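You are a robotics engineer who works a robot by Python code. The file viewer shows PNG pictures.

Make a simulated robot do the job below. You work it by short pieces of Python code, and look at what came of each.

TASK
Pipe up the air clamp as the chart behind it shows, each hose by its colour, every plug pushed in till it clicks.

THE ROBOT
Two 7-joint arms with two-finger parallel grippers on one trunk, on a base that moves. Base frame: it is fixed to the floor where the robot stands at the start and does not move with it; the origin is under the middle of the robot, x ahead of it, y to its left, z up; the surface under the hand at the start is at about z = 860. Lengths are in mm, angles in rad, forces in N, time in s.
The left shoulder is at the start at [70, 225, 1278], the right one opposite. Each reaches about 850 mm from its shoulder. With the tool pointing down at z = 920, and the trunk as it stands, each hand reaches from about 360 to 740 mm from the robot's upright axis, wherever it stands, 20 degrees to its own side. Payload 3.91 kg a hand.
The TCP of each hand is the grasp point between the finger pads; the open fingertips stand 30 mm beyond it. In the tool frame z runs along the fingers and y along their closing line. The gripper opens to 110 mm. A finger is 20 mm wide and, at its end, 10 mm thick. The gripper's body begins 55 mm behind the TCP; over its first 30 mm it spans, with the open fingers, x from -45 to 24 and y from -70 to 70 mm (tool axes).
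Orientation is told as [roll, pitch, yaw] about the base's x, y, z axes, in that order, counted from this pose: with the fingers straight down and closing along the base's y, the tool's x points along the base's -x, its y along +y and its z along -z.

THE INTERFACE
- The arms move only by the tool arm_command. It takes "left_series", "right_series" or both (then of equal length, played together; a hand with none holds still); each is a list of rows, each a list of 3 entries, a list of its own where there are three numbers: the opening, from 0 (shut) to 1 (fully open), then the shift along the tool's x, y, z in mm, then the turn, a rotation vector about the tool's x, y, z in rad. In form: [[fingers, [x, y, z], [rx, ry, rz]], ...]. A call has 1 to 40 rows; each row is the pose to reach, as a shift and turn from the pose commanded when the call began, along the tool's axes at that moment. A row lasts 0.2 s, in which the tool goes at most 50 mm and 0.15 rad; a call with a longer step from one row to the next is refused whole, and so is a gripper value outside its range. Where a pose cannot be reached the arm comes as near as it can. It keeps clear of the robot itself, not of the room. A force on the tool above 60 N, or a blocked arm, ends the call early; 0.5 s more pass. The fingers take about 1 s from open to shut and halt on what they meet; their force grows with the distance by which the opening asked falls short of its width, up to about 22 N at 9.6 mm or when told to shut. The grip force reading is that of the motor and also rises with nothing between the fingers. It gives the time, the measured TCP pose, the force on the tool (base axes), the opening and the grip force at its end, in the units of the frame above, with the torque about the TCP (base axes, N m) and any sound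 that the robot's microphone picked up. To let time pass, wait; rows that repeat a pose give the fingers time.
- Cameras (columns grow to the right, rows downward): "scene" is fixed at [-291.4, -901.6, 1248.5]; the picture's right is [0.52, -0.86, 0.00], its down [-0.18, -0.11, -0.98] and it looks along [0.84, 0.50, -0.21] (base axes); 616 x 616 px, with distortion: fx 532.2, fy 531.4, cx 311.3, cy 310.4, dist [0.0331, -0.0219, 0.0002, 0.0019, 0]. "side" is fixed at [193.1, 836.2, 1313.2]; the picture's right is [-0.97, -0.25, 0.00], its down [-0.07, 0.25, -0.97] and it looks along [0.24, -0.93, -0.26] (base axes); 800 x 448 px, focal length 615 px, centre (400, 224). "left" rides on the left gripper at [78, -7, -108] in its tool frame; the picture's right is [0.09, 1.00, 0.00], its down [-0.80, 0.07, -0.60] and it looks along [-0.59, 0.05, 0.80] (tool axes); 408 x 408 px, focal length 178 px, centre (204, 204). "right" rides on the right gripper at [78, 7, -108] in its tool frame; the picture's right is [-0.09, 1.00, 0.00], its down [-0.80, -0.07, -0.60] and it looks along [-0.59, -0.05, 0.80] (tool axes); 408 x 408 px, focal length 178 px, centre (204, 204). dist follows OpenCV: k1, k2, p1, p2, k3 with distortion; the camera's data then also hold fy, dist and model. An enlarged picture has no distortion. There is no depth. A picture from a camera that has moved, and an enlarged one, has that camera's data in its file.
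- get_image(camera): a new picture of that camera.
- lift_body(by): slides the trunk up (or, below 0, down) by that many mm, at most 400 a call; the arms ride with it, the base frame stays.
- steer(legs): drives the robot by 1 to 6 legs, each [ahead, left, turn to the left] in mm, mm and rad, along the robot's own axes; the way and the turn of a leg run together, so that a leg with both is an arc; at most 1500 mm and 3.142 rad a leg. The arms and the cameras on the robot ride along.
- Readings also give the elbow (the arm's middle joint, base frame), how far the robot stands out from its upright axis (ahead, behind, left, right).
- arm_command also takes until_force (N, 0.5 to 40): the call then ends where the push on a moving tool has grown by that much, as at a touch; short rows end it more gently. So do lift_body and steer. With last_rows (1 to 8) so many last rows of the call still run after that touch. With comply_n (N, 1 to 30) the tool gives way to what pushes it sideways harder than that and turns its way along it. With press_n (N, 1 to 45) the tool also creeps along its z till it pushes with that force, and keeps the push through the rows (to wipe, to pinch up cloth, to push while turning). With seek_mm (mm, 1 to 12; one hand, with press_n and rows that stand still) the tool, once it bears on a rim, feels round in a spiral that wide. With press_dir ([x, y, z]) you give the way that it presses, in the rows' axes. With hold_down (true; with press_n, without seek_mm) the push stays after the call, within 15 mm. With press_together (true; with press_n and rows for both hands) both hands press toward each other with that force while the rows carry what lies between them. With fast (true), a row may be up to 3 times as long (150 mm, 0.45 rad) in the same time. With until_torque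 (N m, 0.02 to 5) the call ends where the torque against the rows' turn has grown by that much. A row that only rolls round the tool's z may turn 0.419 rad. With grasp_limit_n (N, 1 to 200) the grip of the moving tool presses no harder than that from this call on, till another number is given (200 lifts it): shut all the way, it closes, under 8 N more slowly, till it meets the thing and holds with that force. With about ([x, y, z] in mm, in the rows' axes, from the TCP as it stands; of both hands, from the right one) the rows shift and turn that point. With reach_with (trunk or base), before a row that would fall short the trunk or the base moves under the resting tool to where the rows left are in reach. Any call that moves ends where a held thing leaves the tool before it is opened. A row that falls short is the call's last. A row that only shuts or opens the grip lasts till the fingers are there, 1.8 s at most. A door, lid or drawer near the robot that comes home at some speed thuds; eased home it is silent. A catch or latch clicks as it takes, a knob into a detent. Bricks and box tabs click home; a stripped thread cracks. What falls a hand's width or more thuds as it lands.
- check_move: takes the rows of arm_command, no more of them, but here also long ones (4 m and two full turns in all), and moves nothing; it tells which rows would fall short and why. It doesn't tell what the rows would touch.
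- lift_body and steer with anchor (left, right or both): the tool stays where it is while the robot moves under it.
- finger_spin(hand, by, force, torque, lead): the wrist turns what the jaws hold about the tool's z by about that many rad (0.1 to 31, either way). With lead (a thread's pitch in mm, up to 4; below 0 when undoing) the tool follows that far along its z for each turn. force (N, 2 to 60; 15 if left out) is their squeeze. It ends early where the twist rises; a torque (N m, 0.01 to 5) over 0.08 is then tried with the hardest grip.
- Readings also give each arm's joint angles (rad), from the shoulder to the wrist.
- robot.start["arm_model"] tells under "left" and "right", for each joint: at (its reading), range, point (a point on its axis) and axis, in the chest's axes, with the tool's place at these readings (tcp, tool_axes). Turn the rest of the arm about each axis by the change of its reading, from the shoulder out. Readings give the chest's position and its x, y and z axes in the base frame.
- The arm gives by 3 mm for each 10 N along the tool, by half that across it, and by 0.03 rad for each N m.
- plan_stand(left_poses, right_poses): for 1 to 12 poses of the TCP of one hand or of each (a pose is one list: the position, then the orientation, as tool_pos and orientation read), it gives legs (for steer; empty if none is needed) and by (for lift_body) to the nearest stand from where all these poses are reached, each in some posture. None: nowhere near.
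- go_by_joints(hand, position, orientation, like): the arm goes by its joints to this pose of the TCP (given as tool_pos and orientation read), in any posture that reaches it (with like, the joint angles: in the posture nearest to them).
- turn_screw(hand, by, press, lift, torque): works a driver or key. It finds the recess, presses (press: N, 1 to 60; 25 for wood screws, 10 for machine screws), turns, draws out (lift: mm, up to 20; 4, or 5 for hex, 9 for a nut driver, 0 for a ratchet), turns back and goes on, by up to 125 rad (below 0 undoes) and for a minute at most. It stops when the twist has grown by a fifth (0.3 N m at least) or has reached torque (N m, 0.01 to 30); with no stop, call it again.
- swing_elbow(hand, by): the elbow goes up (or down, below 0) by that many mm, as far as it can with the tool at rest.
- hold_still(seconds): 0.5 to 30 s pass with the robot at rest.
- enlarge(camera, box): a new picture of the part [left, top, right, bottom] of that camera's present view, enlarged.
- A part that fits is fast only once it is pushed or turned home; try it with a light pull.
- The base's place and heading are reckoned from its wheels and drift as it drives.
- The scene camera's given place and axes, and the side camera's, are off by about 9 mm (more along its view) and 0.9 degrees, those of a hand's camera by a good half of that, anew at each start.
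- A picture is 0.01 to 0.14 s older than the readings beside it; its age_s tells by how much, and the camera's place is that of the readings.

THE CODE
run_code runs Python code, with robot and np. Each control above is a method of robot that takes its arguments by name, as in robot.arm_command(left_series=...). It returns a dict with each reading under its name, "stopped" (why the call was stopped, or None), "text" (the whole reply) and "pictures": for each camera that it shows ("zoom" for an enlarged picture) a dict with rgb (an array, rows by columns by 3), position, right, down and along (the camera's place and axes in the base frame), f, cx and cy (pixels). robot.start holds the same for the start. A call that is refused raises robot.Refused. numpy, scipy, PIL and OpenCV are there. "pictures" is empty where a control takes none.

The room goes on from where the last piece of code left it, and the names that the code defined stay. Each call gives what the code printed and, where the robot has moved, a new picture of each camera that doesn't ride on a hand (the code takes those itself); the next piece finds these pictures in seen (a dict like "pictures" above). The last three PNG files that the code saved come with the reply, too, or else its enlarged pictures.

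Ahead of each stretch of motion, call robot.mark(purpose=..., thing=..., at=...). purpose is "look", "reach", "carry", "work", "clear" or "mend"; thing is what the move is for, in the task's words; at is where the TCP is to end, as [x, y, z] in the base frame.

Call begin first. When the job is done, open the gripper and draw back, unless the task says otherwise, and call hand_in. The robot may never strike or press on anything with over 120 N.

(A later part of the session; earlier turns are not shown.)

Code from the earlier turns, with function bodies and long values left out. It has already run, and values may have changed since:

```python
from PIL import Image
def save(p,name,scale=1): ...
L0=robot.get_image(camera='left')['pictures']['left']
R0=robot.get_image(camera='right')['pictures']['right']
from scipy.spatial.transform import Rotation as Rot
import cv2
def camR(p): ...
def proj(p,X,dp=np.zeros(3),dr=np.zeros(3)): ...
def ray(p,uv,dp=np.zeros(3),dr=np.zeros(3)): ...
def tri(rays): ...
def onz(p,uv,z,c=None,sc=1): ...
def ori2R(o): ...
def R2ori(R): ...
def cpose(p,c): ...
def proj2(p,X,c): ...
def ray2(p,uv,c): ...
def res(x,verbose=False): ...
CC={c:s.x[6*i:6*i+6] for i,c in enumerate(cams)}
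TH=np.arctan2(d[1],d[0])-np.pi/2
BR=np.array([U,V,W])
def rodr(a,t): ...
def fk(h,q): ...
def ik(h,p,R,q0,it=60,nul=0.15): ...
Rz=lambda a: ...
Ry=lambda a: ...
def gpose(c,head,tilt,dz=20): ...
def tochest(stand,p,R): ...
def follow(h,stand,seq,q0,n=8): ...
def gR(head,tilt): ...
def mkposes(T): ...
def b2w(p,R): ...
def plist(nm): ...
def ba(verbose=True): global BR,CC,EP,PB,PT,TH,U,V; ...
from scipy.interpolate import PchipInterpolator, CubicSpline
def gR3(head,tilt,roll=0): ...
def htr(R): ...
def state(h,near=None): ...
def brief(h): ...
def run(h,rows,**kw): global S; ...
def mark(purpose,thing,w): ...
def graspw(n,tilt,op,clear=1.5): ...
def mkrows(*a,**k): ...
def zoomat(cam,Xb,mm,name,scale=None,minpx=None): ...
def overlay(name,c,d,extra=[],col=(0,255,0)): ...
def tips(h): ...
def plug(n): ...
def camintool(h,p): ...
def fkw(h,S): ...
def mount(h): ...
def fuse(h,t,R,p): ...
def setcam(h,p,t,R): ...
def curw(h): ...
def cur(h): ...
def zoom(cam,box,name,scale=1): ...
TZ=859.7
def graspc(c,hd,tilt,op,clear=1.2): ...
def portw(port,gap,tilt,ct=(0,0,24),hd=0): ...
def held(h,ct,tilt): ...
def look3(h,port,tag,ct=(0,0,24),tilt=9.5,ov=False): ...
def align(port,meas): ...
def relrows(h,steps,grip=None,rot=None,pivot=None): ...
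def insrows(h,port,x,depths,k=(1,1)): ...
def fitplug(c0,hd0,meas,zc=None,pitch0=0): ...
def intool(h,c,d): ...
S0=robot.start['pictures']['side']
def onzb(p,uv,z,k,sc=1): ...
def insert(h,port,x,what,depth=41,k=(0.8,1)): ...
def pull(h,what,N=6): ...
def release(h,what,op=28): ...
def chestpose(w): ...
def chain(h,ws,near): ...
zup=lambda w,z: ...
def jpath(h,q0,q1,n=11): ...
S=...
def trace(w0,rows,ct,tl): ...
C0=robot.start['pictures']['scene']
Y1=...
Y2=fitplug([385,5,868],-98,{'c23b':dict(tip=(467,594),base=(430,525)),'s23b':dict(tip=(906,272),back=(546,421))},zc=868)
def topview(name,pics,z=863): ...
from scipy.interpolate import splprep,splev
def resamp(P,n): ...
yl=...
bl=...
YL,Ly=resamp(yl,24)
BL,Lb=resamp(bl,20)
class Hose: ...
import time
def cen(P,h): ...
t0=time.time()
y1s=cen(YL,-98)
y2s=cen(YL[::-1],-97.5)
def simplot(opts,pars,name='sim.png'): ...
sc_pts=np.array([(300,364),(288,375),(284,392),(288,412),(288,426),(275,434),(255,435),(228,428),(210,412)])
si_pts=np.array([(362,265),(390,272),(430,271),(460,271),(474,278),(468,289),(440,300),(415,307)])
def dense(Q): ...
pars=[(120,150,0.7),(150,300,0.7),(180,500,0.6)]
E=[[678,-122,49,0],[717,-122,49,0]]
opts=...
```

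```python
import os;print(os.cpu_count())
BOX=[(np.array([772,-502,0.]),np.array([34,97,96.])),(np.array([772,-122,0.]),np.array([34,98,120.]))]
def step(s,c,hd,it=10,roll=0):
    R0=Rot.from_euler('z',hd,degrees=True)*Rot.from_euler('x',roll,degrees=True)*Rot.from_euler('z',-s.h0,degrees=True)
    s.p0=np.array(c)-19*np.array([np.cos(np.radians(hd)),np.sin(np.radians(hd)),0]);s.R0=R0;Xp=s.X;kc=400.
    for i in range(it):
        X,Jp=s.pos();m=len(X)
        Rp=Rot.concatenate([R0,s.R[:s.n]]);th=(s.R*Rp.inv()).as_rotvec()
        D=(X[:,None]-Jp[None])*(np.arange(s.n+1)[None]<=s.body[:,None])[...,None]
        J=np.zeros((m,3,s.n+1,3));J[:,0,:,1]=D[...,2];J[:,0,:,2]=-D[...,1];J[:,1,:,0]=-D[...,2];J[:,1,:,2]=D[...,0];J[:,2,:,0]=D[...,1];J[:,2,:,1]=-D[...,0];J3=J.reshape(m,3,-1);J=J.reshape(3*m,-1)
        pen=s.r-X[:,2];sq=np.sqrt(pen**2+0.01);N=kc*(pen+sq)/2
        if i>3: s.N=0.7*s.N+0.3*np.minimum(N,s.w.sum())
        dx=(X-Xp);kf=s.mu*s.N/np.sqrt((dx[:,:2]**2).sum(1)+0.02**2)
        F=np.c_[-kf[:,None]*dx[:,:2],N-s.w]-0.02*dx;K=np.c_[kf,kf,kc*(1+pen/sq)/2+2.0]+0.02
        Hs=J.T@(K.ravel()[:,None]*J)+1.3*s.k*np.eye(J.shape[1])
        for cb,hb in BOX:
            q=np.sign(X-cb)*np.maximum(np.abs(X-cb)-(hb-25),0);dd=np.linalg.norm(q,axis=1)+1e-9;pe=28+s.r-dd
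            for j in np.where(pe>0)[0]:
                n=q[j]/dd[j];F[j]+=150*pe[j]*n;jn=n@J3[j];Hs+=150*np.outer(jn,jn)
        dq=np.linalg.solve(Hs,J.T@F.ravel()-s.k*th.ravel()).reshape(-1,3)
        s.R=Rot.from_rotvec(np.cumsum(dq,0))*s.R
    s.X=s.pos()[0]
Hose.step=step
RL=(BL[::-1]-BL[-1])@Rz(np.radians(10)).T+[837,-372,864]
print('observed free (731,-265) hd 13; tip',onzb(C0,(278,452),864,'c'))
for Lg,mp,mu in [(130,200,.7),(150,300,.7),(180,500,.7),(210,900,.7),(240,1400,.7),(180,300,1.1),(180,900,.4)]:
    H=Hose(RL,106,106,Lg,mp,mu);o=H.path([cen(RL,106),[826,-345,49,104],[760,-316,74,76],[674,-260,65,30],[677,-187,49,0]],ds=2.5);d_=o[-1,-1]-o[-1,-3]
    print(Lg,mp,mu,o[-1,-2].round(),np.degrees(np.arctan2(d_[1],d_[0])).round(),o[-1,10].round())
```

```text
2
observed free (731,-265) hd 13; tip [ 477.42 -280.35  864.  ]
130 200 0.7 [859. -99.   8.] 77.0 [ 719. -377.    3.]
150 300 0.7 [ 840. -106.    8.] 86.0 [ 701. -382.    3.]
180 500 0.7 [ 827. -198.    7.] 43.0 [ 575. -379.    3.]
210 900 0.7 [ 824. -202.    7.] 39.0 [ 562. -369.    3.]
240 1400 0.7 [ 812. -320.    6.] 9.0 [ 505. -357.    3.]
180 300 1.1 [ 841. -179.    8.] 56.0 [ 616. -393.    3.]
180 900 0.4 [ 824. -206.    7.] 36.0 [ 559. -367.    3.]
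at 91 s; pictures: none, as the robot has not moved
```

```python
BLUEP=np.array([[737,227],[680,230],[600,210],[520,150],[485,100],[510,45],[600,-20],[698,-57],[737,-57]],np.float32)
REDP=np.array([[737,-187],[680,-183],[600,-205],[540,-255],[510,-305],[530,-345],[600,-400],[698,-452],[737,-452]],np.float32)
BOX=[]
def score(P,wp,par,ds=7):
    H=Hose(P,-98,-98,*par);o=H.path(wp,ds=ds);pl=o[:,-2];tp=o[:,-1]
    cl=min(-cv2.pointPolygonTest(poly,(float(q[0]),float(q[1])),True) for poly in(BLUEP,REDP) for q in np.vstack([pl[::2],tp[::2]]))
    d_=o[-1,-1]-o[-1,-3]
    return max(0,385-pl[:,0].min())*3+max(0,20-cl)+max(0,300-o[:,:,0].min())*0.3+max(0,pl[-1,0]-650),pl[-1,:2].round(),round(np.degrees(np.arctan2(d_[1],d_[0]))),round(pl[:,0].min()),round(cl)
pars=[(160,330,.7),(210,900,.7),(280,2100,.7)]
rng=np.random.default_rng(0);t0=time.time();CAND=[]
EO=[[678,-552,49,0],[717,-552,49,0]]
while time.time()-t0<100:
    if rng.random()<0.4:
        wp=[y1s,[428,-8,35,-95],[rng.uniform(420,540),rng.uniform(-120,100),rng.uniform(50,260),rng.uniform(-110,10)],[rng.uniform(530,660),rng.uniform(-180,40),rng.uniform(70,260),rng.uniform(-60,40)]]+E;P=YL;nm='A'
    else:
        wp=[y2s,[388,-8,35,-95],[rng.uniform(380,560),rng.uniform(-330,0),rng.uniform(50,260),rng.uniform(-110,10)],[rng.uniform(430,660),rng.uniform(-600,-250),rng.uniform(70,260),rng.uniform(-90,40)]]+EO;P=YL[::-1];nm='O'
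    r=[score(P,wp,pars[1])]
    if r[0][0]<40: r+=[score(P,wp,pars[0]),score(P,wp,pars[2])]
    CAND.append((sum(k[0] for k in r)*3/len(r),nm,np.round(wp[2:4]).tolist(),r,wp))
CAND.sort(key=lambda k:k[0]);print(len(CAND))
for k in CAND[:14]: print(round(k[0]),k[1],k[2],[(x[1].tolist(),)+x[2:] for x in k[3]])
```

```text
226
0 O [[530.0, -244.0, 82.0, -86.0], [529.0, -421.0, 107.0, 11.0]] [([415.0, -60.0], 124, 412, 107), ([407.0, -48.0], 124, 403, 107), ([439.0, -15.0], 106, 422, 72)]
0 O [[481.0, -322.0, 123.0, -109.0], [501.0, -436.0, 139.0, -22.0]] [([415.0, -60.0], 124, 411, 107), ([402.0, -61.0], 128, 402, 107), ([444.0, -30.0], 111, 422, 73)]
0 O [[539.0, -102.0, 69.0, -51.0], [648.0, -414.0, 97.0, 9.0]] [([416.0, -58.0], 125, 407, 107), ([405.0, -56.0], 133, 396, 107), ([430.0, -23.0], 115, 422, 74)]
0 O [[503.0, -279.0, 117.0, -104.0], [659.0, -452.0, 199.0, -53.0]] [([410.0, -28.0], 104, 404, 107), ([412.0, -58.0], 135, 404, 107), ([428.0, -40.0], 98, 422, 73)]
5 O [[447.0, -130.0, 54.0, -90.0], [554.0, -387.0, 86.0, -7.0]] [([405.0, -64.0], 127, 398, 107), ([606.0, -421.0], -69, 414, 15), ([427.0, -29.0], 114, 422, 74)]
121 O [[509.0, -80.0, 101.0, -20.0], [548.0, -584.0, 89.0, -54.0]] [([491.0, -70.0], 83, 421, 68)]
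122 O [[534.0, -295.0, 111.0, -15.0], [493.0, -574.0, 200.0, 14.0]] [([487.0, -137.0], 78, 419, 89)]
123 O [[497.0, -240.0, 209.0, -58.0], [656.0, -450.0, 229.0, -88.0]] [([458.0, -63.0], 94, 420, 82)]
123 A [[489.0, -77.0, 220.0, -51.0], [659.0, -140.0, 253.0, 20.0]] [([371.0, -17.0], -160, 371, 136)]
123 O [[442.0, -145.0, 55.0, -42.0], [627.0, -573.0, 143.0, -69.0]] [([492.0, -73.0], 83, 421, 69)]
123 A [[491.0, 33.0, 79.0, -72.0], [623.0, 18.0, 135.0, -36.0]] [([371.0, -13.0], -128, 371, 138)]
124 O [[428.0, -56.0, 86.0, -40.0], [650.0, -349.0, 256.0, -15.0]] [([480.0, -30.0], 89, 422, 42)]
127 A [[422.0, 62.0, 154.0, -58.0], [608.0, 7.0, 125.0, -33.0]] [([371.0, -12.0], -128, 371, 136)]
128 O [[483.0, -145.0, 164.0, -42.0], [526.0, -502.0, 168.0, -74.0]] [([471.0, -44.0], 88, 421, 57)]
at 91 s; pictures: none, as the robot has not moved
```

```python
pars4=[(160,330,.7),(210,900,.7),(280,2100,.7),(240,1000,.9)]
opts={str(i):(YL[::-1],CAND[i][4]) for i in (0,2,3,5,6,11)}
RES=simplot(opts,pars4)
```

```text
0 160 330 0.7 free [407. -48.   8.] hd 124.0 min u plug 404.0 min u hose 370.0
0 210 900 0.7 free [415. -60.   7.] hd 124.0 min u plug 412.0 min u hose 378.0
0 280 2100 0.7 free [448. -12.   5.] hd 104.0 min u plug 422.0 min u hose 374.0
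0 240 1000 0.9 free [414. -66.   6.] hd 126.0 min u plug 410.0 min u hose 377.0
2 160 330 0.7 free [404. -56.   8.] hd 133.0 min u plug 396.0 min u hose 362.0
2 210 900 0.7 free [416. -58.   7.] hd 125.0 min u plug 407.0 min u hose 373.0
2 280 2100 0.7 free [434. -30.   5.] hd 116.0 min u plug 422.0 min u hose 368.0
2 240 1000 0.9 free [414. -65.   6.] hd 126.0 min u plug 405.0 min u hose 371.0
3 160 330 0.7 free [412. -58.   8.] hd 135.0 min u plug 404.0 min u hose 367.0
3 210 900 0.7 free [402. -31.   6.] hd 103.0 min u plug 402.0 min u hose 303.0
3 280 2100 0.7 free [447. -43.   5.] hd 95.0 min u plug 422.0 min u hose 305.0
3 240 1000 0.9 free [434. -50.   6.] hd 97.0 min u plug 401.0 min u hose 303.0
5 160 330 0.7 free [ 612. -197.    8.] hd 34.0 min u plug 418.0 min u hose 264.0
5 210 900 0.7 free [491. -73.   7.] hd 83.0 min u plug 421.0 min u hose 166.0
5 280 2100 0.7 free [481.   2.   5.] hd 94.0 min u plug 422.0 min u hose 144.0
5 240 1000 0.9 free [466. -20.   6.] hd 93.0 min u plug 422.0 min u hose 148.0
6 160 330 0.7 free [ 572. -222.    8.] hd 37.0 min u plug 416.0 min u hose 207.0
6 210 900 0.7 free [ 488. -147.    7.] hd 77.0 min u plug 419.0 min u hose 164.0
6 280 2100 0.7 free [487. -13.   5.] hd 92.0 min u plug 422.0 min u hose 148.0
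6 240 1000 0.9 free [478. -92.   6.] hd 85.0 min u plug 420.0 min u hose 157.0
11 160 330 0.7 free [ 630. -129.    8.] hd 45.0 min u plug 419.0 min u hose 313.0
11 210 900 0.7 free [472. -31.   6.] hd 90.0 min u plug 422.0 min u hose 160.0
11 280 2100 0.7 free [477.  -1.   5.] hd 95.0 min u plug 422.0 min u hose 125.0
11 240 1000 0.9 free [451. -20.   6.] hd 95.0 min u plug 421.0 min u hose 130.0
at 91 s; pictures: sim.png
```

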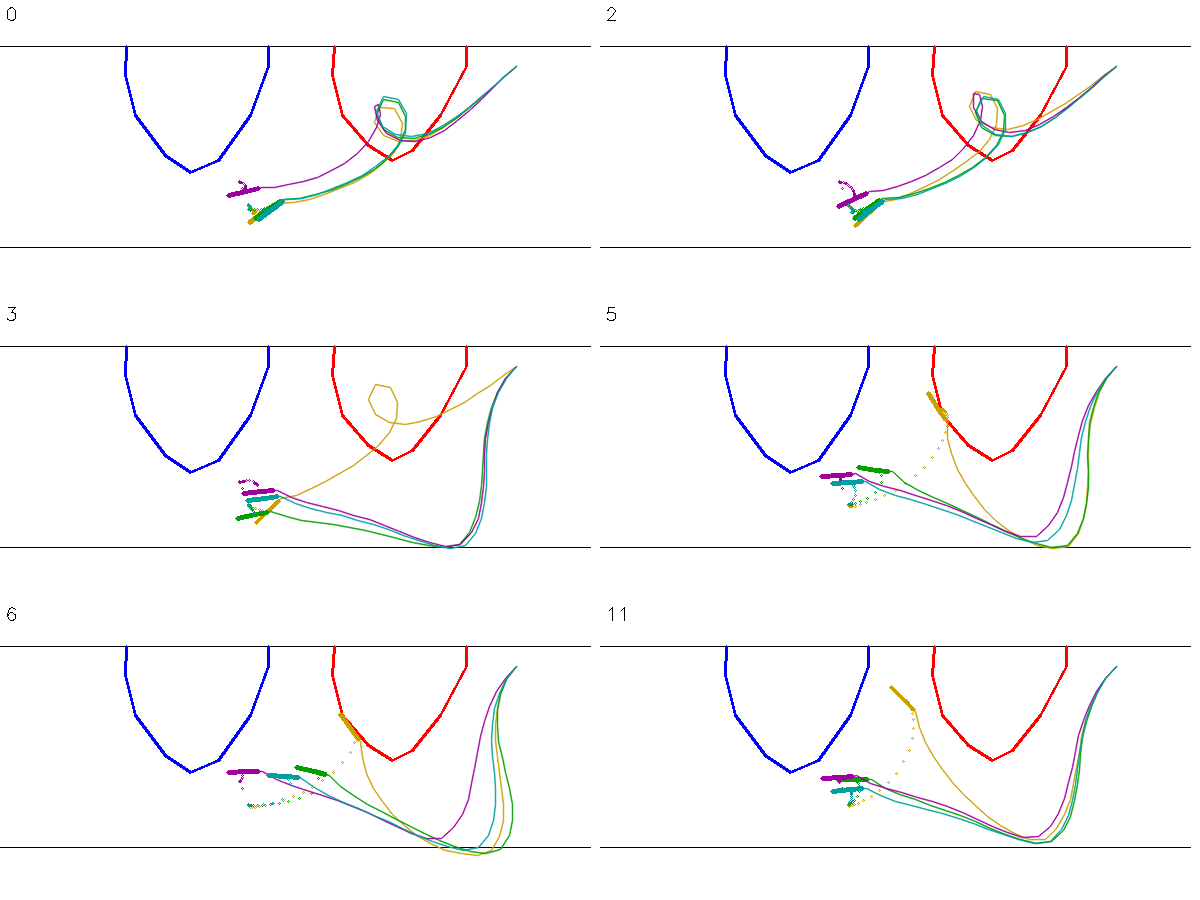

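```python
rb=BR@np.r_[S['robot x, y, heading'][:2],0];Rr_=Rz(S['robot x, y, heading'][2]-TH)
COL=np.array([(rb+Rr_@[x,y,0])[:2] for x,y in [(-40,-100),(-40,100),(-220,100),(-220,-100)]],np.float32);print(COL)
up2=[388,-6,35,-92]
opts={
'a':(YL[::-1],[y2s,up2,[440,-90,90,-45],[560,-400,150,-15]]+EO),
'b':(YL[::-1],[y2s,up2,[470,-140,90,-45],[570,-420,130,-15]]+EO),
'c':(YL[::-1],[y2s,up2,[490,-130,110,-40],[590,-400,150,-10]]+EO),
'd':(YL[::-1],[y2s,up2,[470,-130,140,-50],[590,-400,200,-15]]+EO),
}
RES=simplot(opts,pars4)
for k,(H,o) in RES.items():
    Q=o[::2,8:18].reshape(-1,3);dd=[-cv2.pointPolygonTest(COL,(float(q[0]),float(q[1])),True) for q in Q];print(k,round(min(dd)),Q[np.argmin(dd)].round())
gy2=graspc(Y2[0],Y2[2],7,24,clear=0.8);print(gy2)
def tcpw(x,tilt): return np.r_[np.array(x[:3])+[0,0,TZ]-23.5*gR3(x[3],tilt)[:,2],x[3],tilt,0,0]
chain('right',[state('right')+[-8,0,35,0,0,0,0],zup(gy2,40),gy2,tcpw([470,-130,140,-50],8),tcpw([590,-400,200,-15],8),portw('OPEN',9,8),portw('OPEN',-41,8)],0)
print(ik('right',*chestpose(gy2),[1.5,-.2,-2,1.7,-1.3,0.1,2.4])[:3])
```

```text
[[ 192.36 -251.98]
 [ 117.26  -66.62]
 [ -49.57 -134.21]
 [  25.53 -319.57]]
a 160 330 0.7 free [ 571. -129.    8.] hd 53.0 min u plug 418.0 min u hose 236.0
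a 210 900 0.7 free [462. -32.   6.] hd 91.0 min u plug 421.0 min u hose 136.0
a 280 2100 0.7 free [474.  -0.   5.] hd 95.0 min u plug 422.0 min u hose 120.0
a 240 1000 0.9 free [453. -21.   6.] hd 94.0 min u plug 422.0 min u hose 123.0
b 160 330 0.7 free [ 594. -173.    8.] hd 41.0 min u plug 417.0 min u hose 256.0
b 210 900 0.7 free [481. -73.   7.] hd 84.0 min u plug 420.0 min u hose 156.0
b 280 2100 0.7 free [482.  -0.   5.] hd 94.0 min u plug 422.0 min u hose 136.0
b 240 1000 0.9 free [466. -38.   6.] hd 91.0 min u plug 421.0 min u hose 140.0
c 160 330 0.7 free [ 609. -194.    8.] hd 35.0 min u plug 417.0 min u hose 274.0
c 210 900 0.7 free [483. -70.   7.] hd 84.0 min u plug 421.0 min u hose 169.0
c 280 2100 0.7 free [482.  -1.   5.] hd 94.0 min u plug 422.0 min u hose 144.0
c 240 1000 0.9 free [467. -34.   6.] hd 91.0 min u plug 421.0 min u hose 150.0
d 160 330 0.7 free [ 594. -159.    8.] hd 44.0 min u plug 418.0 min u hose 268.0
d 210 900 0.7 free [473. -51.   6.] hd 88.0 min u plug 421.0 min u hose 162.0
d 280 2100 0.7 free [475.  -5.   5.] hd 94.0 min u plug 422.0 min u hose 140.0
d 240 1000 0.9 free [436. -28.   6.] hd 96.0 min u plug 410.0 min u hose 129.0
('a', 160, 330) 46 [ 238. -245.    3.]
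('a', 210, 900) -24 [ 158. -233.    7.]
('a', 280, 2100) -20 [ 156. -216.   16.]
('a', 240, 1000) -30 [ 153. -235.   12.]
('b', 160, 330) 64 [ 256. -246.    3.]
('b', 210, 900) -18 [ 169. -240.    6.]
('b', 280, 2100) -12 [ 168. -225.   12.]
('b', 240, 1000) -23 [ 162. -237.    9.]
('c', 160, 330) 83 [ 275. -251.    3.]
('c', 210, 900) -4 [ 186. -246.    4.]
('c', 280, 2100) -1 [ 188. -242.   19.]
('c', 240, 1000) -7 [ 181. -241.    8.]
('d', 160, 330) 77 [ 269. -244.    6.]
('d', 210, 900) 1 [ 193. -249.   11.]
('d', 280, 2100) -5 [ 172. -213.   63.]
('d', 240, 1000) -18 [ 163. -227.   41.]
[388.17   9.39 891.5  -98.34   7.     0.    24.  ]
[1, 3, 4, 5, 6, 7, 8] right hand would fall short: row 6, 7, 8 (row 6: joint 4, 5 at its end (1 is at the shoulder); short by 278.0 mm and 0.559 rad; another posture of the arm reaches the last pose; with reach_with the robot looks for a place from which the rows are in reach)
(array([ 1.53, -0.19, -1.96,  1.82, -1.28, -0.03,  2.53]), np.float64(4.487444784510649e-13), np.float64(0.19097329602982538))
at 91 s; pictures: scene, side, sim.png
```

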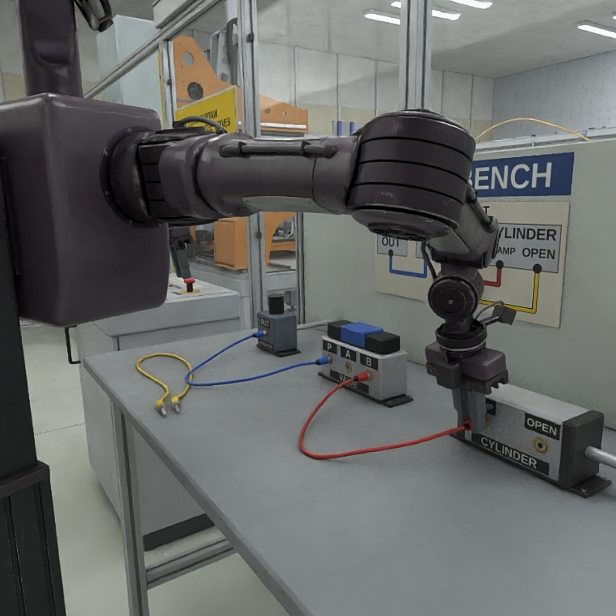

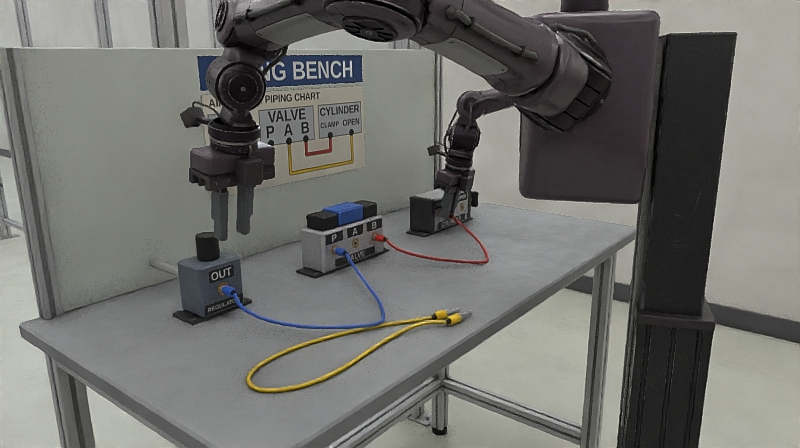

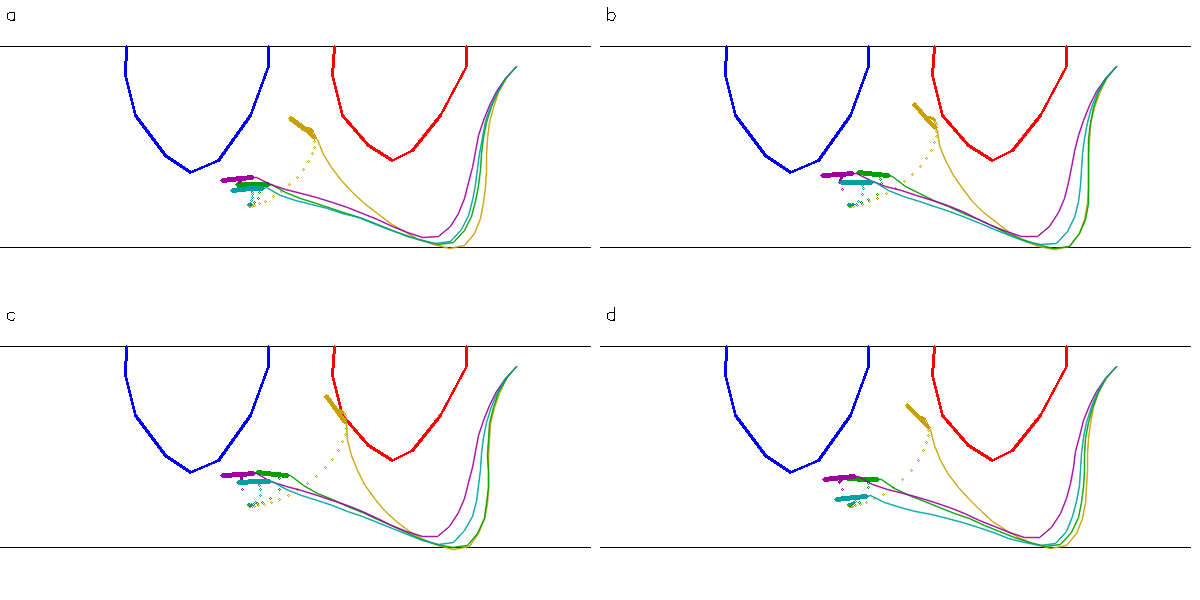

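```python
YW=[[490,-120,95,-42],[612,-370,105,-10],[664,-520,75,-2]]
RES=simplot({'e':(YL[::-1],[y2s,up2]+YW+EO)},pars4)
chain('right',[state('right')+[-8,0,35,0,0,0,0],zup(gy2,40),gy2]+[tcpw(x,8) for x in YW]+[portw('OPEN',9,8),portw('OPEN',-41,8)],0)
release('right','red plug in CLAMP',26)
w0=state('right')
# the inner finger goes midway between the two yellow plugs
nl=np.cross([0,0,1],Y2[1]);gy2=graspc(Y2[0]-nl*4.0,Y2[2],6,26,clear=0.8);pre=zup(gy2,28)
rows=mkrows(w0,[w0+[-8,3,32,-1,0,0,0],[590,-235,990,-42,10,0,26],[420,-25,945,-90,7,0,26],pre],v=42,w=0.14);print(len(rows))
ck=robot.check_move(right_series=rows)['text'];print(ck)
if 'every row' in ck:
    mark('reach','yellow hose plug',pre);run('right',rows);print(pre)
c,d=Y2[:2]
zoomat('right',c+d*12,150,'r24');overlay('r24',c,d,tips('right'));overlay('r24',*Y1[:2])
zoomat('scene',c+[10,0,20],140,'c24');overlay('c24',c,d,tips('right'))
zoomat('scene',PB['CLAMP']-[20,0,0],110,'c24b')
```

```text
e 160 330 0.7 free [ 668. -311.    8.] hd -12.0 min u plug 417.0 min u hose 340.0
e 210 900 0.7 free [ 525. -165.    7.] hd 69.0 min u plug 420.0 min u hose 213.0
e 280 2100 0.7 free [486.   2.   5.] hd 93.0 min u plug 422.0 min u hose 149.0
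e 240 1000 0.9 free [483. -57.   6.] hd 87.0 min u plug 421.0 min u hose 167.0
[1, 3, 4, 5, 6, 7, 8, 9] right hand would fall short: row 6, 7, 8, 9 (row 6: joint 4, 5 at its end (1 is at the shoulder); short by 162.0 mm and 0.332 rad; another posture of the arm reaches the last pose; with reach_with the robot looks for a place from which the rows are in reach)
right t 93.0 pos [ 712.7  -451.57  933.86] htr [ 0.27 12.91  0.18] F [1.06 0.81 0.4 ] T [-0.02  0.01  0.01] w 26.3 gf 0.0 q [1.712, 1.735, -1.983, 1.953, -1.129, -0.241, -1.019] stopped None
   >> right joints allow a turn about the tool's z of: [4.014, -1.92]
18
every row is in reach
right t 97.8 pos [382.21   9.7  920.48] htr [-98.35   5.99  -0.18] F [-0.98 -0.01  0.4 ] T [ 0.01 -0.    0.01] w 26.3 gf 0.1 q [1.665, -0.201, -1.943, 1.918, -1.222, 0.047, 2.621] stopped None
   >> right joints allow a turn about the tool's z of: [0.349, -2.094]
[384.15   9.54 919.38 -98.34   6.     0.    26.  ]
at 98 s; pictures: scene, side, r24.png, c24.png, c24b.png
```

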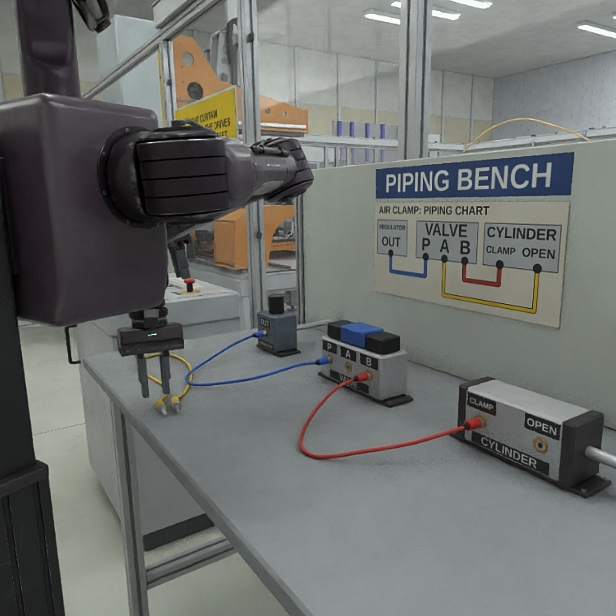

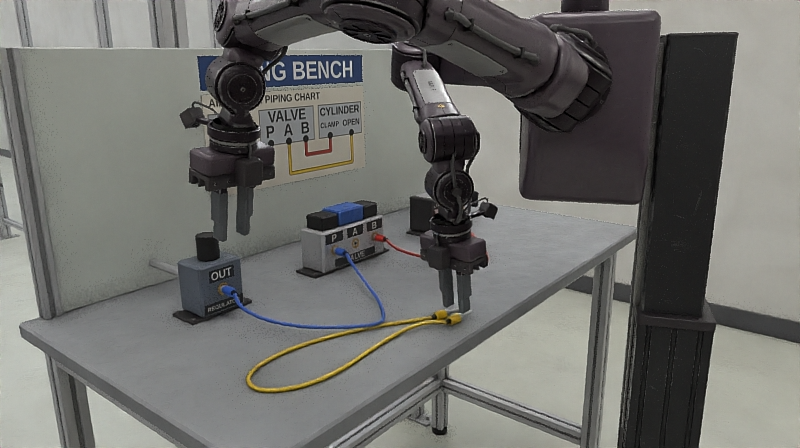

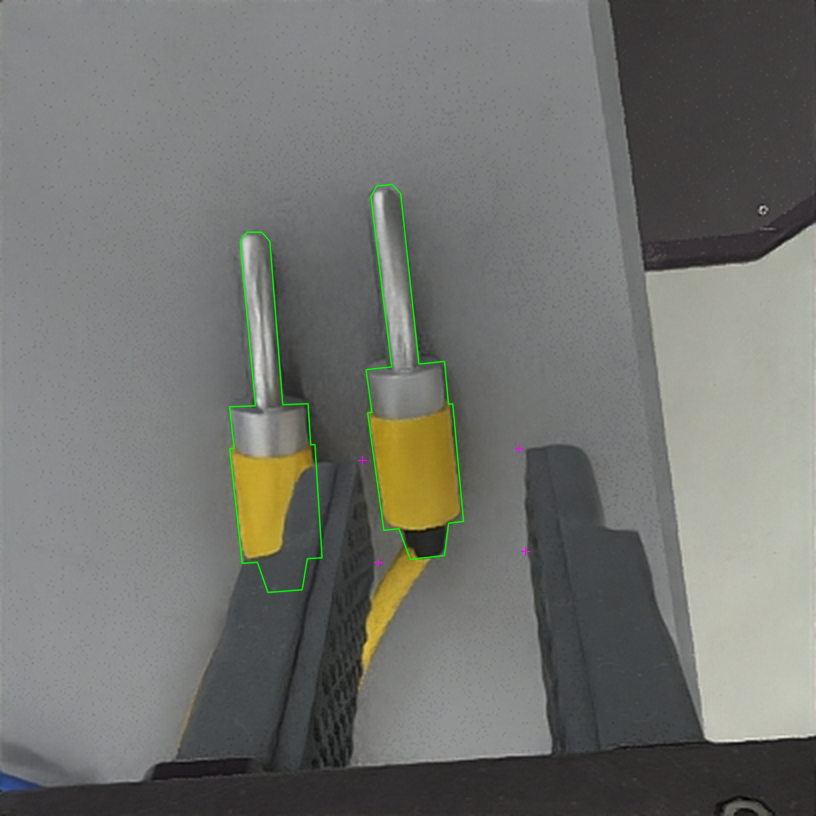

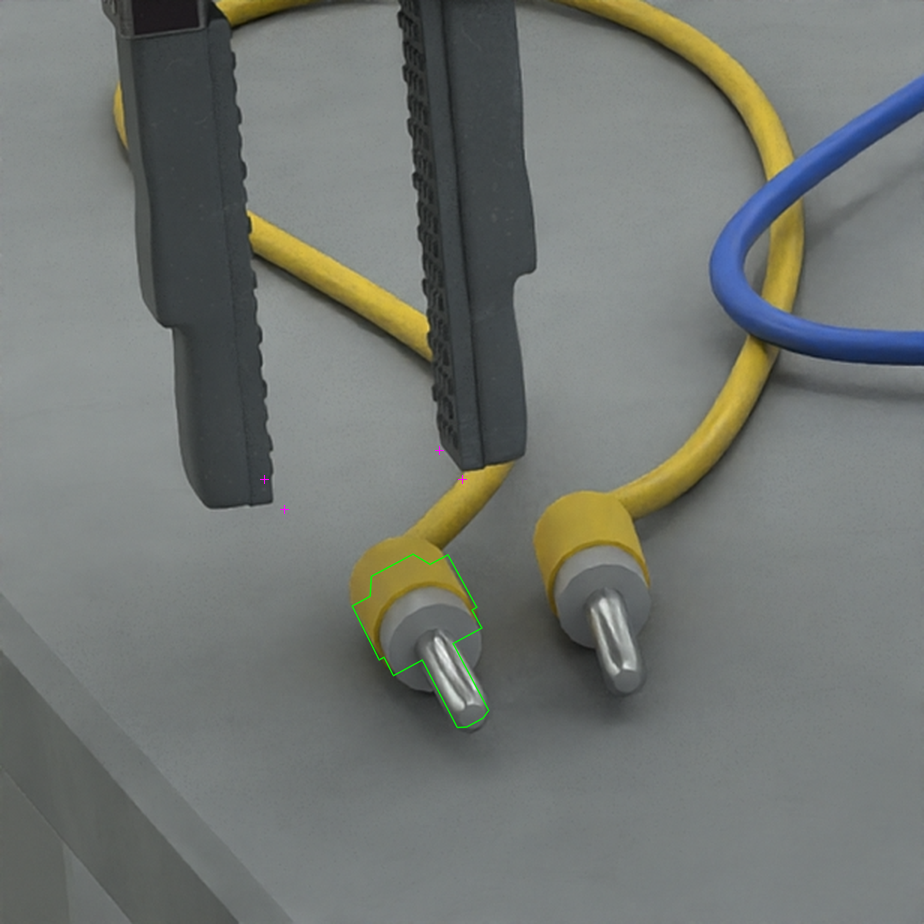

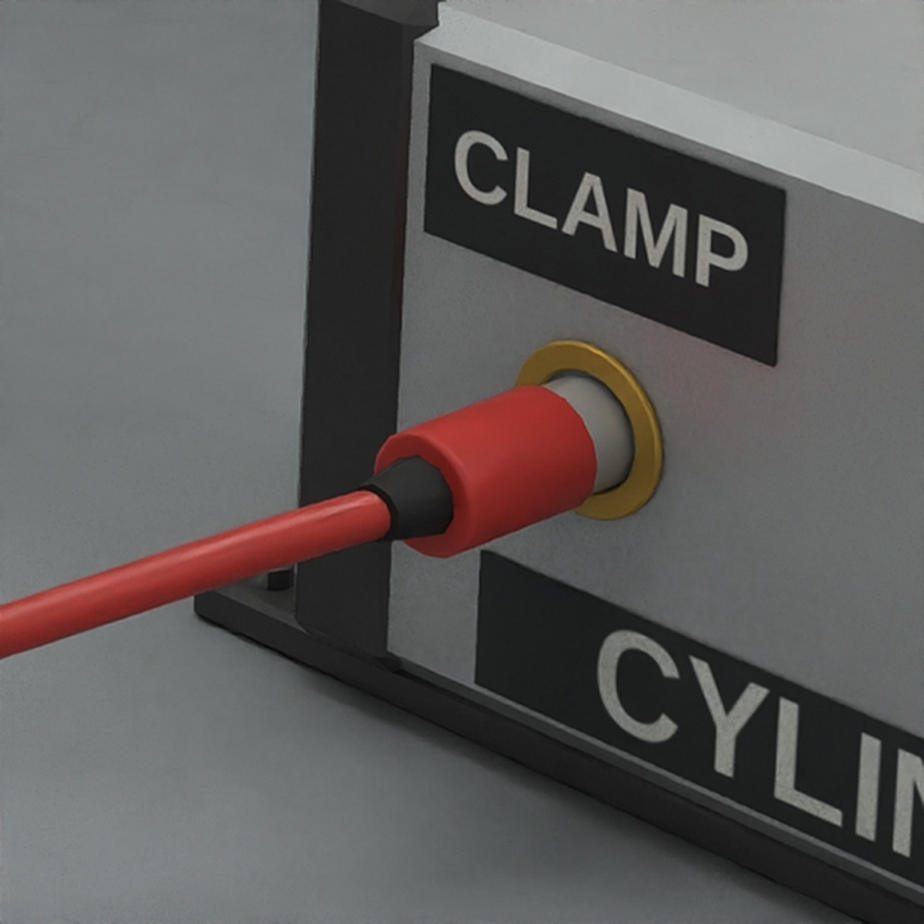

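```python
cands={
'f':[[490,-80,80,-45],[610,-230,95,-20],[650,-400,100,-8],[664,-520,75,-2]],
'g':[[460,-70,60,-48],[560,-230,55,-22],[610,-400,70,-10],[650,-520,62,-2]],
'h':[[440,-60,60,-50],[500,-200,45,-25],[560,-400,55,-12],[630,-525,55,-3]],
'i':[[450,-40,90,-45],[550,-180,75,-25],[600,-380,70,-25],[640,-520,65,-10]],
}
w0=state('right')
for k,YW in cands.items():
    rows=mkrows(w0,[tcpw(x,7) for x in YW]+[portw('OPEN',9,7)],v=30,w=0.12)
    print(k,len(rows),robot.check_move(right_series=rows)['text'])
RES=simplot({k:(YL[::-1],[y2s,up2]+v+EO) for k,v in cands.items()},pars4)
```

```text
f 29 every row is in reach
g 28 every row is in reach
h 29 right hand would fall short: row 16, 17, 18, 19, 20, 21 (row 16: joint 4, 5 at its end (1 is at the shoulder); short by 13.0 mm and 0.017 rad; another posture of the arm reaches the last pose; with reach_with the robot looks for a place from which the rows are in reach)
i 30 every row is in reach
f 160 330 0.7 free [404. -69.   8.] hd 137.0 min u plug 401.0 min u hose 366.0
f 210 900 0.7 free [414. -60.   7.] hd 126.0 min u plug 408.0 min u hose 372.0
f 280 2100 0.7 free [495.   7.   5.] hd 93.0 min u plug 422.0 min u hose 169.0
f 240 1000 0.9 free [412. -66.   6.] hd 127.0 min u plug 406.0 min u hose 360.0
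g 160 330 0.7 free [ 656. -380.    8.] hd -47.0 min u plug 417.0 min u hose 370.0
g 210 900 0.7 free [ 412. -211.    7.] hd 147.0 min u plug 412.0 min u hose 352.0
g 280 2100 0.7 free [488.   6.   5.] hd 94.0 min u plug 422.0 min u hose 151.0
g 240 1000 0.9 free [ 540. -229.    6.] hd 63.0 min u plug 421.0 min u hose 219.0
h 160 330 0.7 free [ 606. -170.    8.] hd 40.0 min u plug 418.0 min u hose 265.0
h 210 900 0.7 free [499. -90.   7.] hd 80.0 min u plug 421.0 min u hose 163.0
h 280 2100 0.7 free [480.   3.   5.] hd 95.0 min u plug 422.0 min u hose 128.0
h 240 1000 0.9 free [481. -55.   6.] hd 87.0 min u plug 421.0 min u hose 146.0
i 160 330 0.7 free [ 599. -428.    8.] hd -88.0 min u plug 418.0 min u hose 374.0
i 210 900 0.7 free [ 447. -341.    7.] hd 171.0 min u plug 421.0 min u hose 334.0
i 280 2100 0.7 free [483.   8.   5.] hd 95.0 min u plug 422.0 min u hose 150.0
i 240 1000 0.9 free [516. -89.   6.] hd 79.0 min u plug 422.0 min u hose 197.0
at 98 s; pictures: scene, side, sim.png
```

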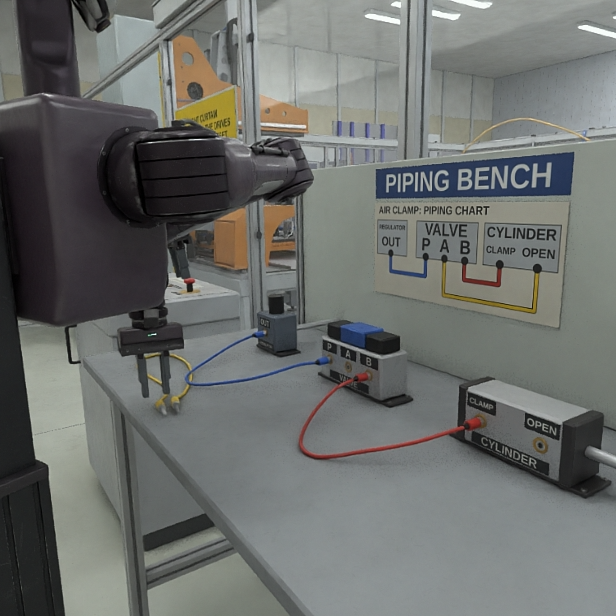

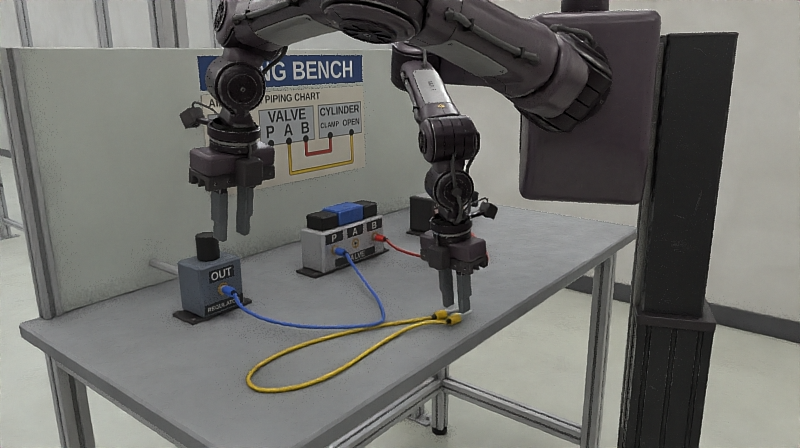

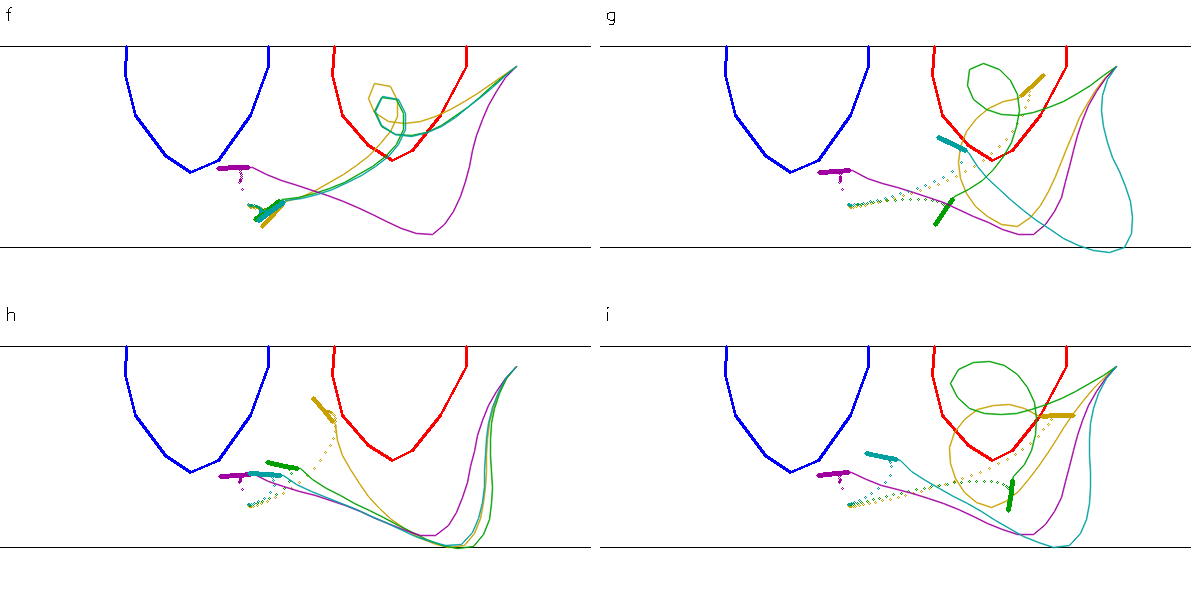

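```python
YW=[[430,-50,75,-50],[490,-200,72,-25],[550,-400,72,-12],[628,-528,60,-3]]
dn=np.array([0,0,65,0,0,0,0])
rows=mkrows(w0,[tcpw(x,7)-dn for x in YW]+[portw('OPEN',9,7)-dn,portw('OPEN',-41,7)-dn],v=30,w=0.12)
ck=robot.check_move(right_series=rows)['text'];print(len(rows),ck)
RES=simplot({'j':(YL[::-1],[y2s,np.r_[y2s[:2],73,y2s[3]]]+YW+EO)},pars4)
for w in [graspc([480,-20],92,6,28)-dn,portw('A',-41,8)-dn]: print(ik('right',*chestpose(w),[1.5,.4,-1.9,1.5,-1.2,0,0])[:3])
if 'every row' in ck:
    g=graspc(Y2[0]-nl*4.4-Y2[1]*0.7,Y2[2]-1.5,6,26,clear=0.6)
    mark('reach','yellow hose plug',g)
    w0=state('right')
    run('right',mkrows(w0,[g+[0,0,17,0,0,0,0],g],v=6,ease=1.5),until_force=5)
    zoomat('right',c+d*12,110,'r25');overlay('r25',c,d,tips('right'));overlay('r25',*Y1[:2])
    zoomat('scene',c+[10,0,20],140,'c25')
```

```text
31 every row is in reach
j 160 330 0.7 free [ 585. -140.    8.] hd 49.0 min u plug 418.0 min u hose 244.0
j 210 900 0.7 free [475. -46.   6.] hd 88.0 min u plug 421.0 min u hose 141.0
j 280 2100 0.7 free [503.  19.   5.] hd 93.0 min u plug 422.0 min u hose 133.0
j 240 1000 0.9 free [459. -19.   6.] hd 94.0 min u plug 422.0 min u hose 125.0
(array([ 1.21,  0.32, -1.87,  1.85, -1.15, -0.47, -1.33]), np.float64(2.9477712679954777e-13), np.float64(0.3207701297406964))
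(array([ 1.39,  0.65, -1.8 ,  1.57, -1.19, -0.28, -0.29]), np.float64(3.9919112766638624e-13), np.float64(0.279053809791713))
right t 99.5 pos [383.11   9.95 891.66] htr [-99.89   5.7    0.03] F [-0.51  0.87 -0.9 ] T [ 0.04 -0.01 -0.02] w 26.3 gf 0.0 q [1.62, -0.223, -2.019, 1.871, -1.166, -0.002, 2.62] stopped None
   >> right joints allow a turn about the tool's z of: [0.349, -1.571]
at 100 s; pictures: scene, side, sim.png, r25.png, c25.png
```

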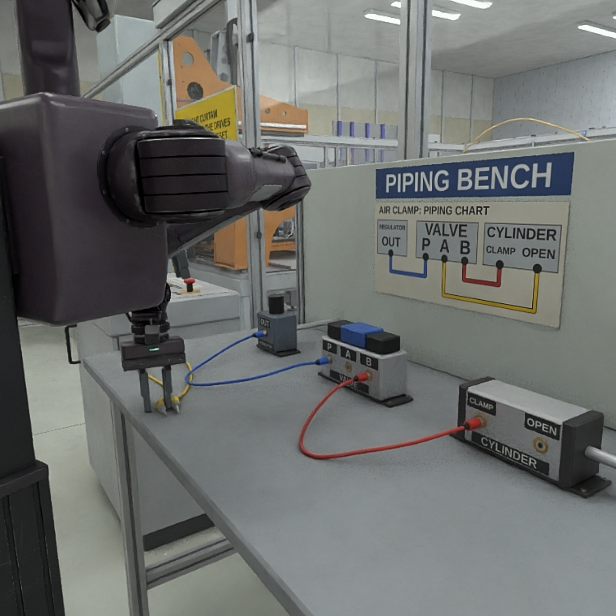

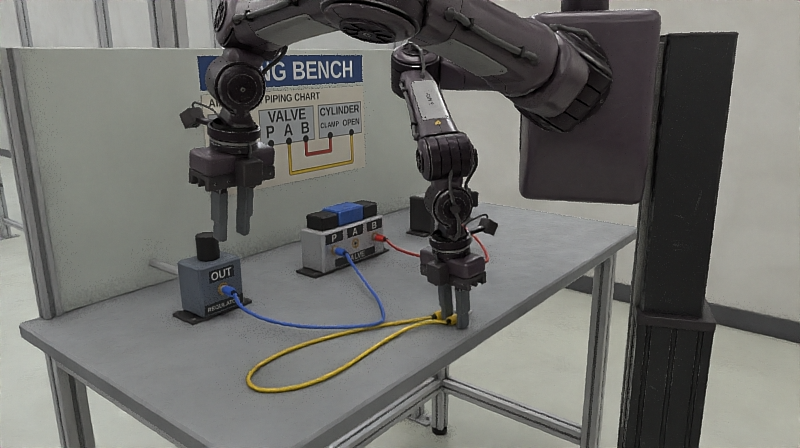

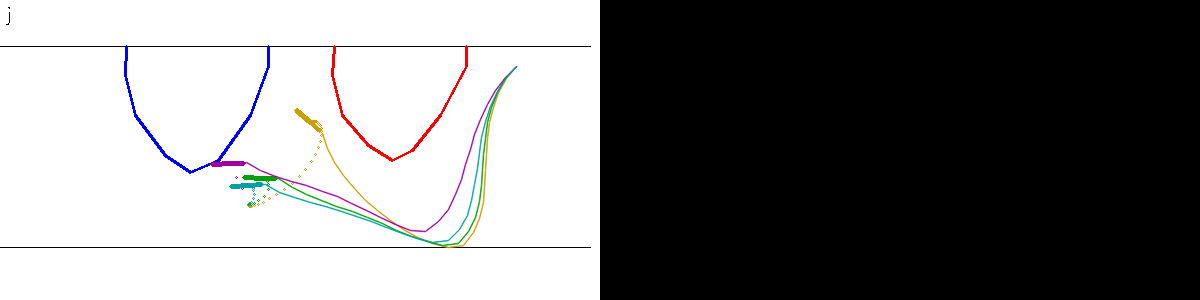

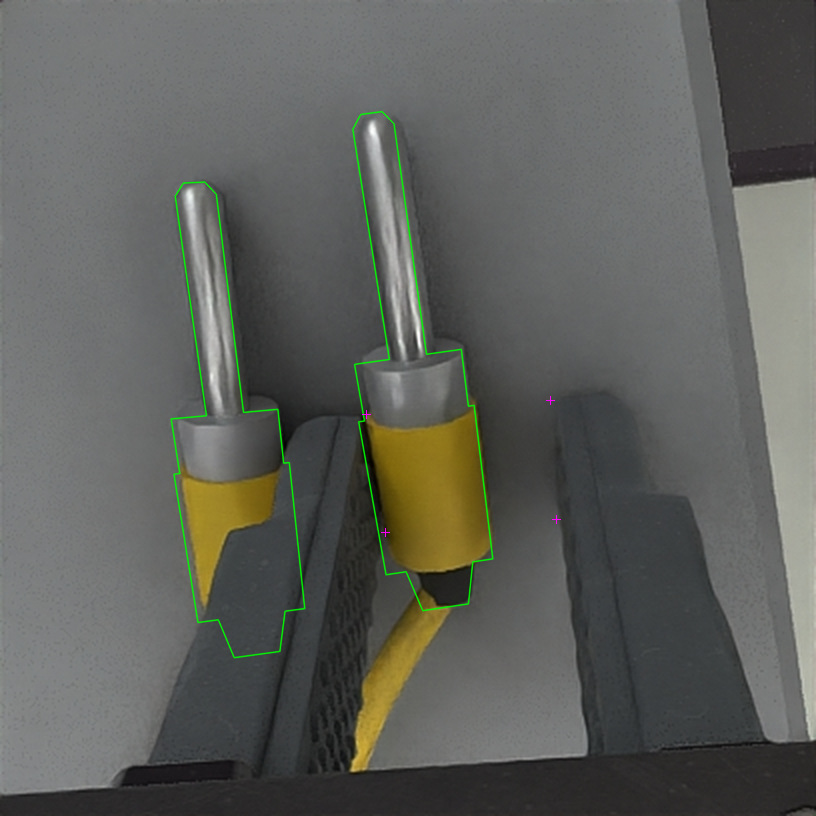

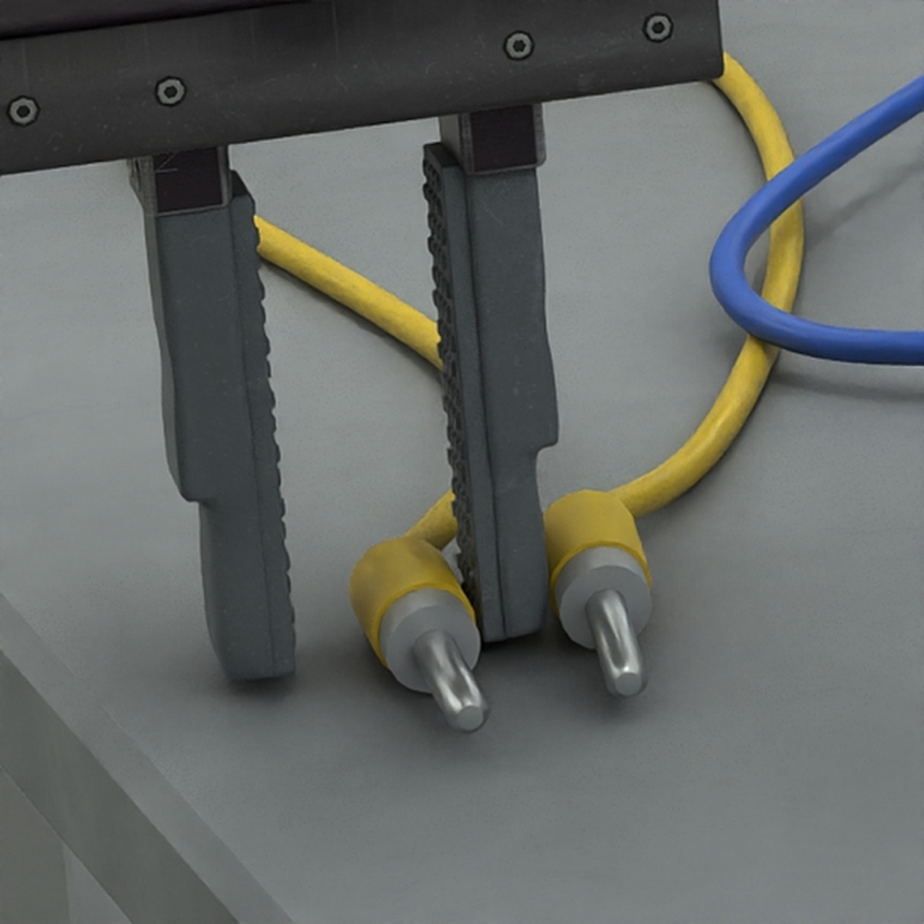

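```python
run('right',relrows('right',[(tuple(nl*0.8+[0,0,-0.6]),0)],grip=0))
ct,tl=intool('right',Y2[0]*[1,1,0]+[0,0,868],Y2[1]);ct[1]=0;tl+=0.7
if 13<S['right_grip_width']<16:
    w1=portw('OPEN',9,tl,ct,hd=0)
    mark('carry','yellow hose plug to cylinder OPEN',w1)
    S=robot.lift_body(by=65);brief('right')
    if S['stopped'] is None and 13<S['right_grip_width']<16:
        w0=state('right')
        YW=[[440,-60,77,-50],[498,-205,74,-25],[555,-400,72,-12],[628,-528,60,-3]]
        rows=mkrows(w0,[tcpw(x,tl) for x in YW]+[w1],v=27,w=0.115,ease=3.5);print(len(rows))
        ck=robot.check_move(right_series=rows)['text'];print(ck)
        if 'every row' in ck:
            run('right',rows)
            if S['stopped'] is None: look3('right','OPEN','26',ct,tl)
```

```text
right t 100.3 pos [383.05   9.41 890.94] htr [-99.87   5.82  -0.09] F [ 0.31 -0.19 -1.  ] T [ 0.02 -0.04  0.  ] w 14.7 gf 22.3 q [1.62, -0.222, -2.021, 1.868, -1.164, 0.0, 2.616] stopped None
   >> right joints allow a turn about the tool's z of: [0.349, -1.571]
in tool [-0.27 -5.16 23.02] [ 6.01 -1.53]
right t 101.7 pos [384.12  10.51 955.45] htr [-99.8    5.79  -0.1 ] F [ 0.47  0.65 -0.3 ] T [0.   0.01 0.02] w 14.6 gf 22.0 q [1.623, -0.222, -2.019, 1.869, -1.164, 0.002, 2.618] stopped None
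33
every row is in reach
right t 109.2 pos [ 676.41 -551.78  933.36] htr [-0.06  6.92 -0.24] F [ 0.17 -0.14 -0.3 ] T [-0.03 -0.03 -0.01] w 14.6 gf 21.5 q [1.489, 1.808, -1.998, 1.735, -0.949, -0.099, -1.29] stopped None
   >> right joints allow a turn about the tool's z of: [4.363, -1.745]
r26 pred tip [392.86 243.96] port [383.6  173.11]
s26 pred tip [459.87 317.66] port [398.89 320.29]
c26 pred tip [599.3  425.95] port [635.79 418.23]
at 109 s; pictures: scene, side, r26.png, s26.png, c26.png
```

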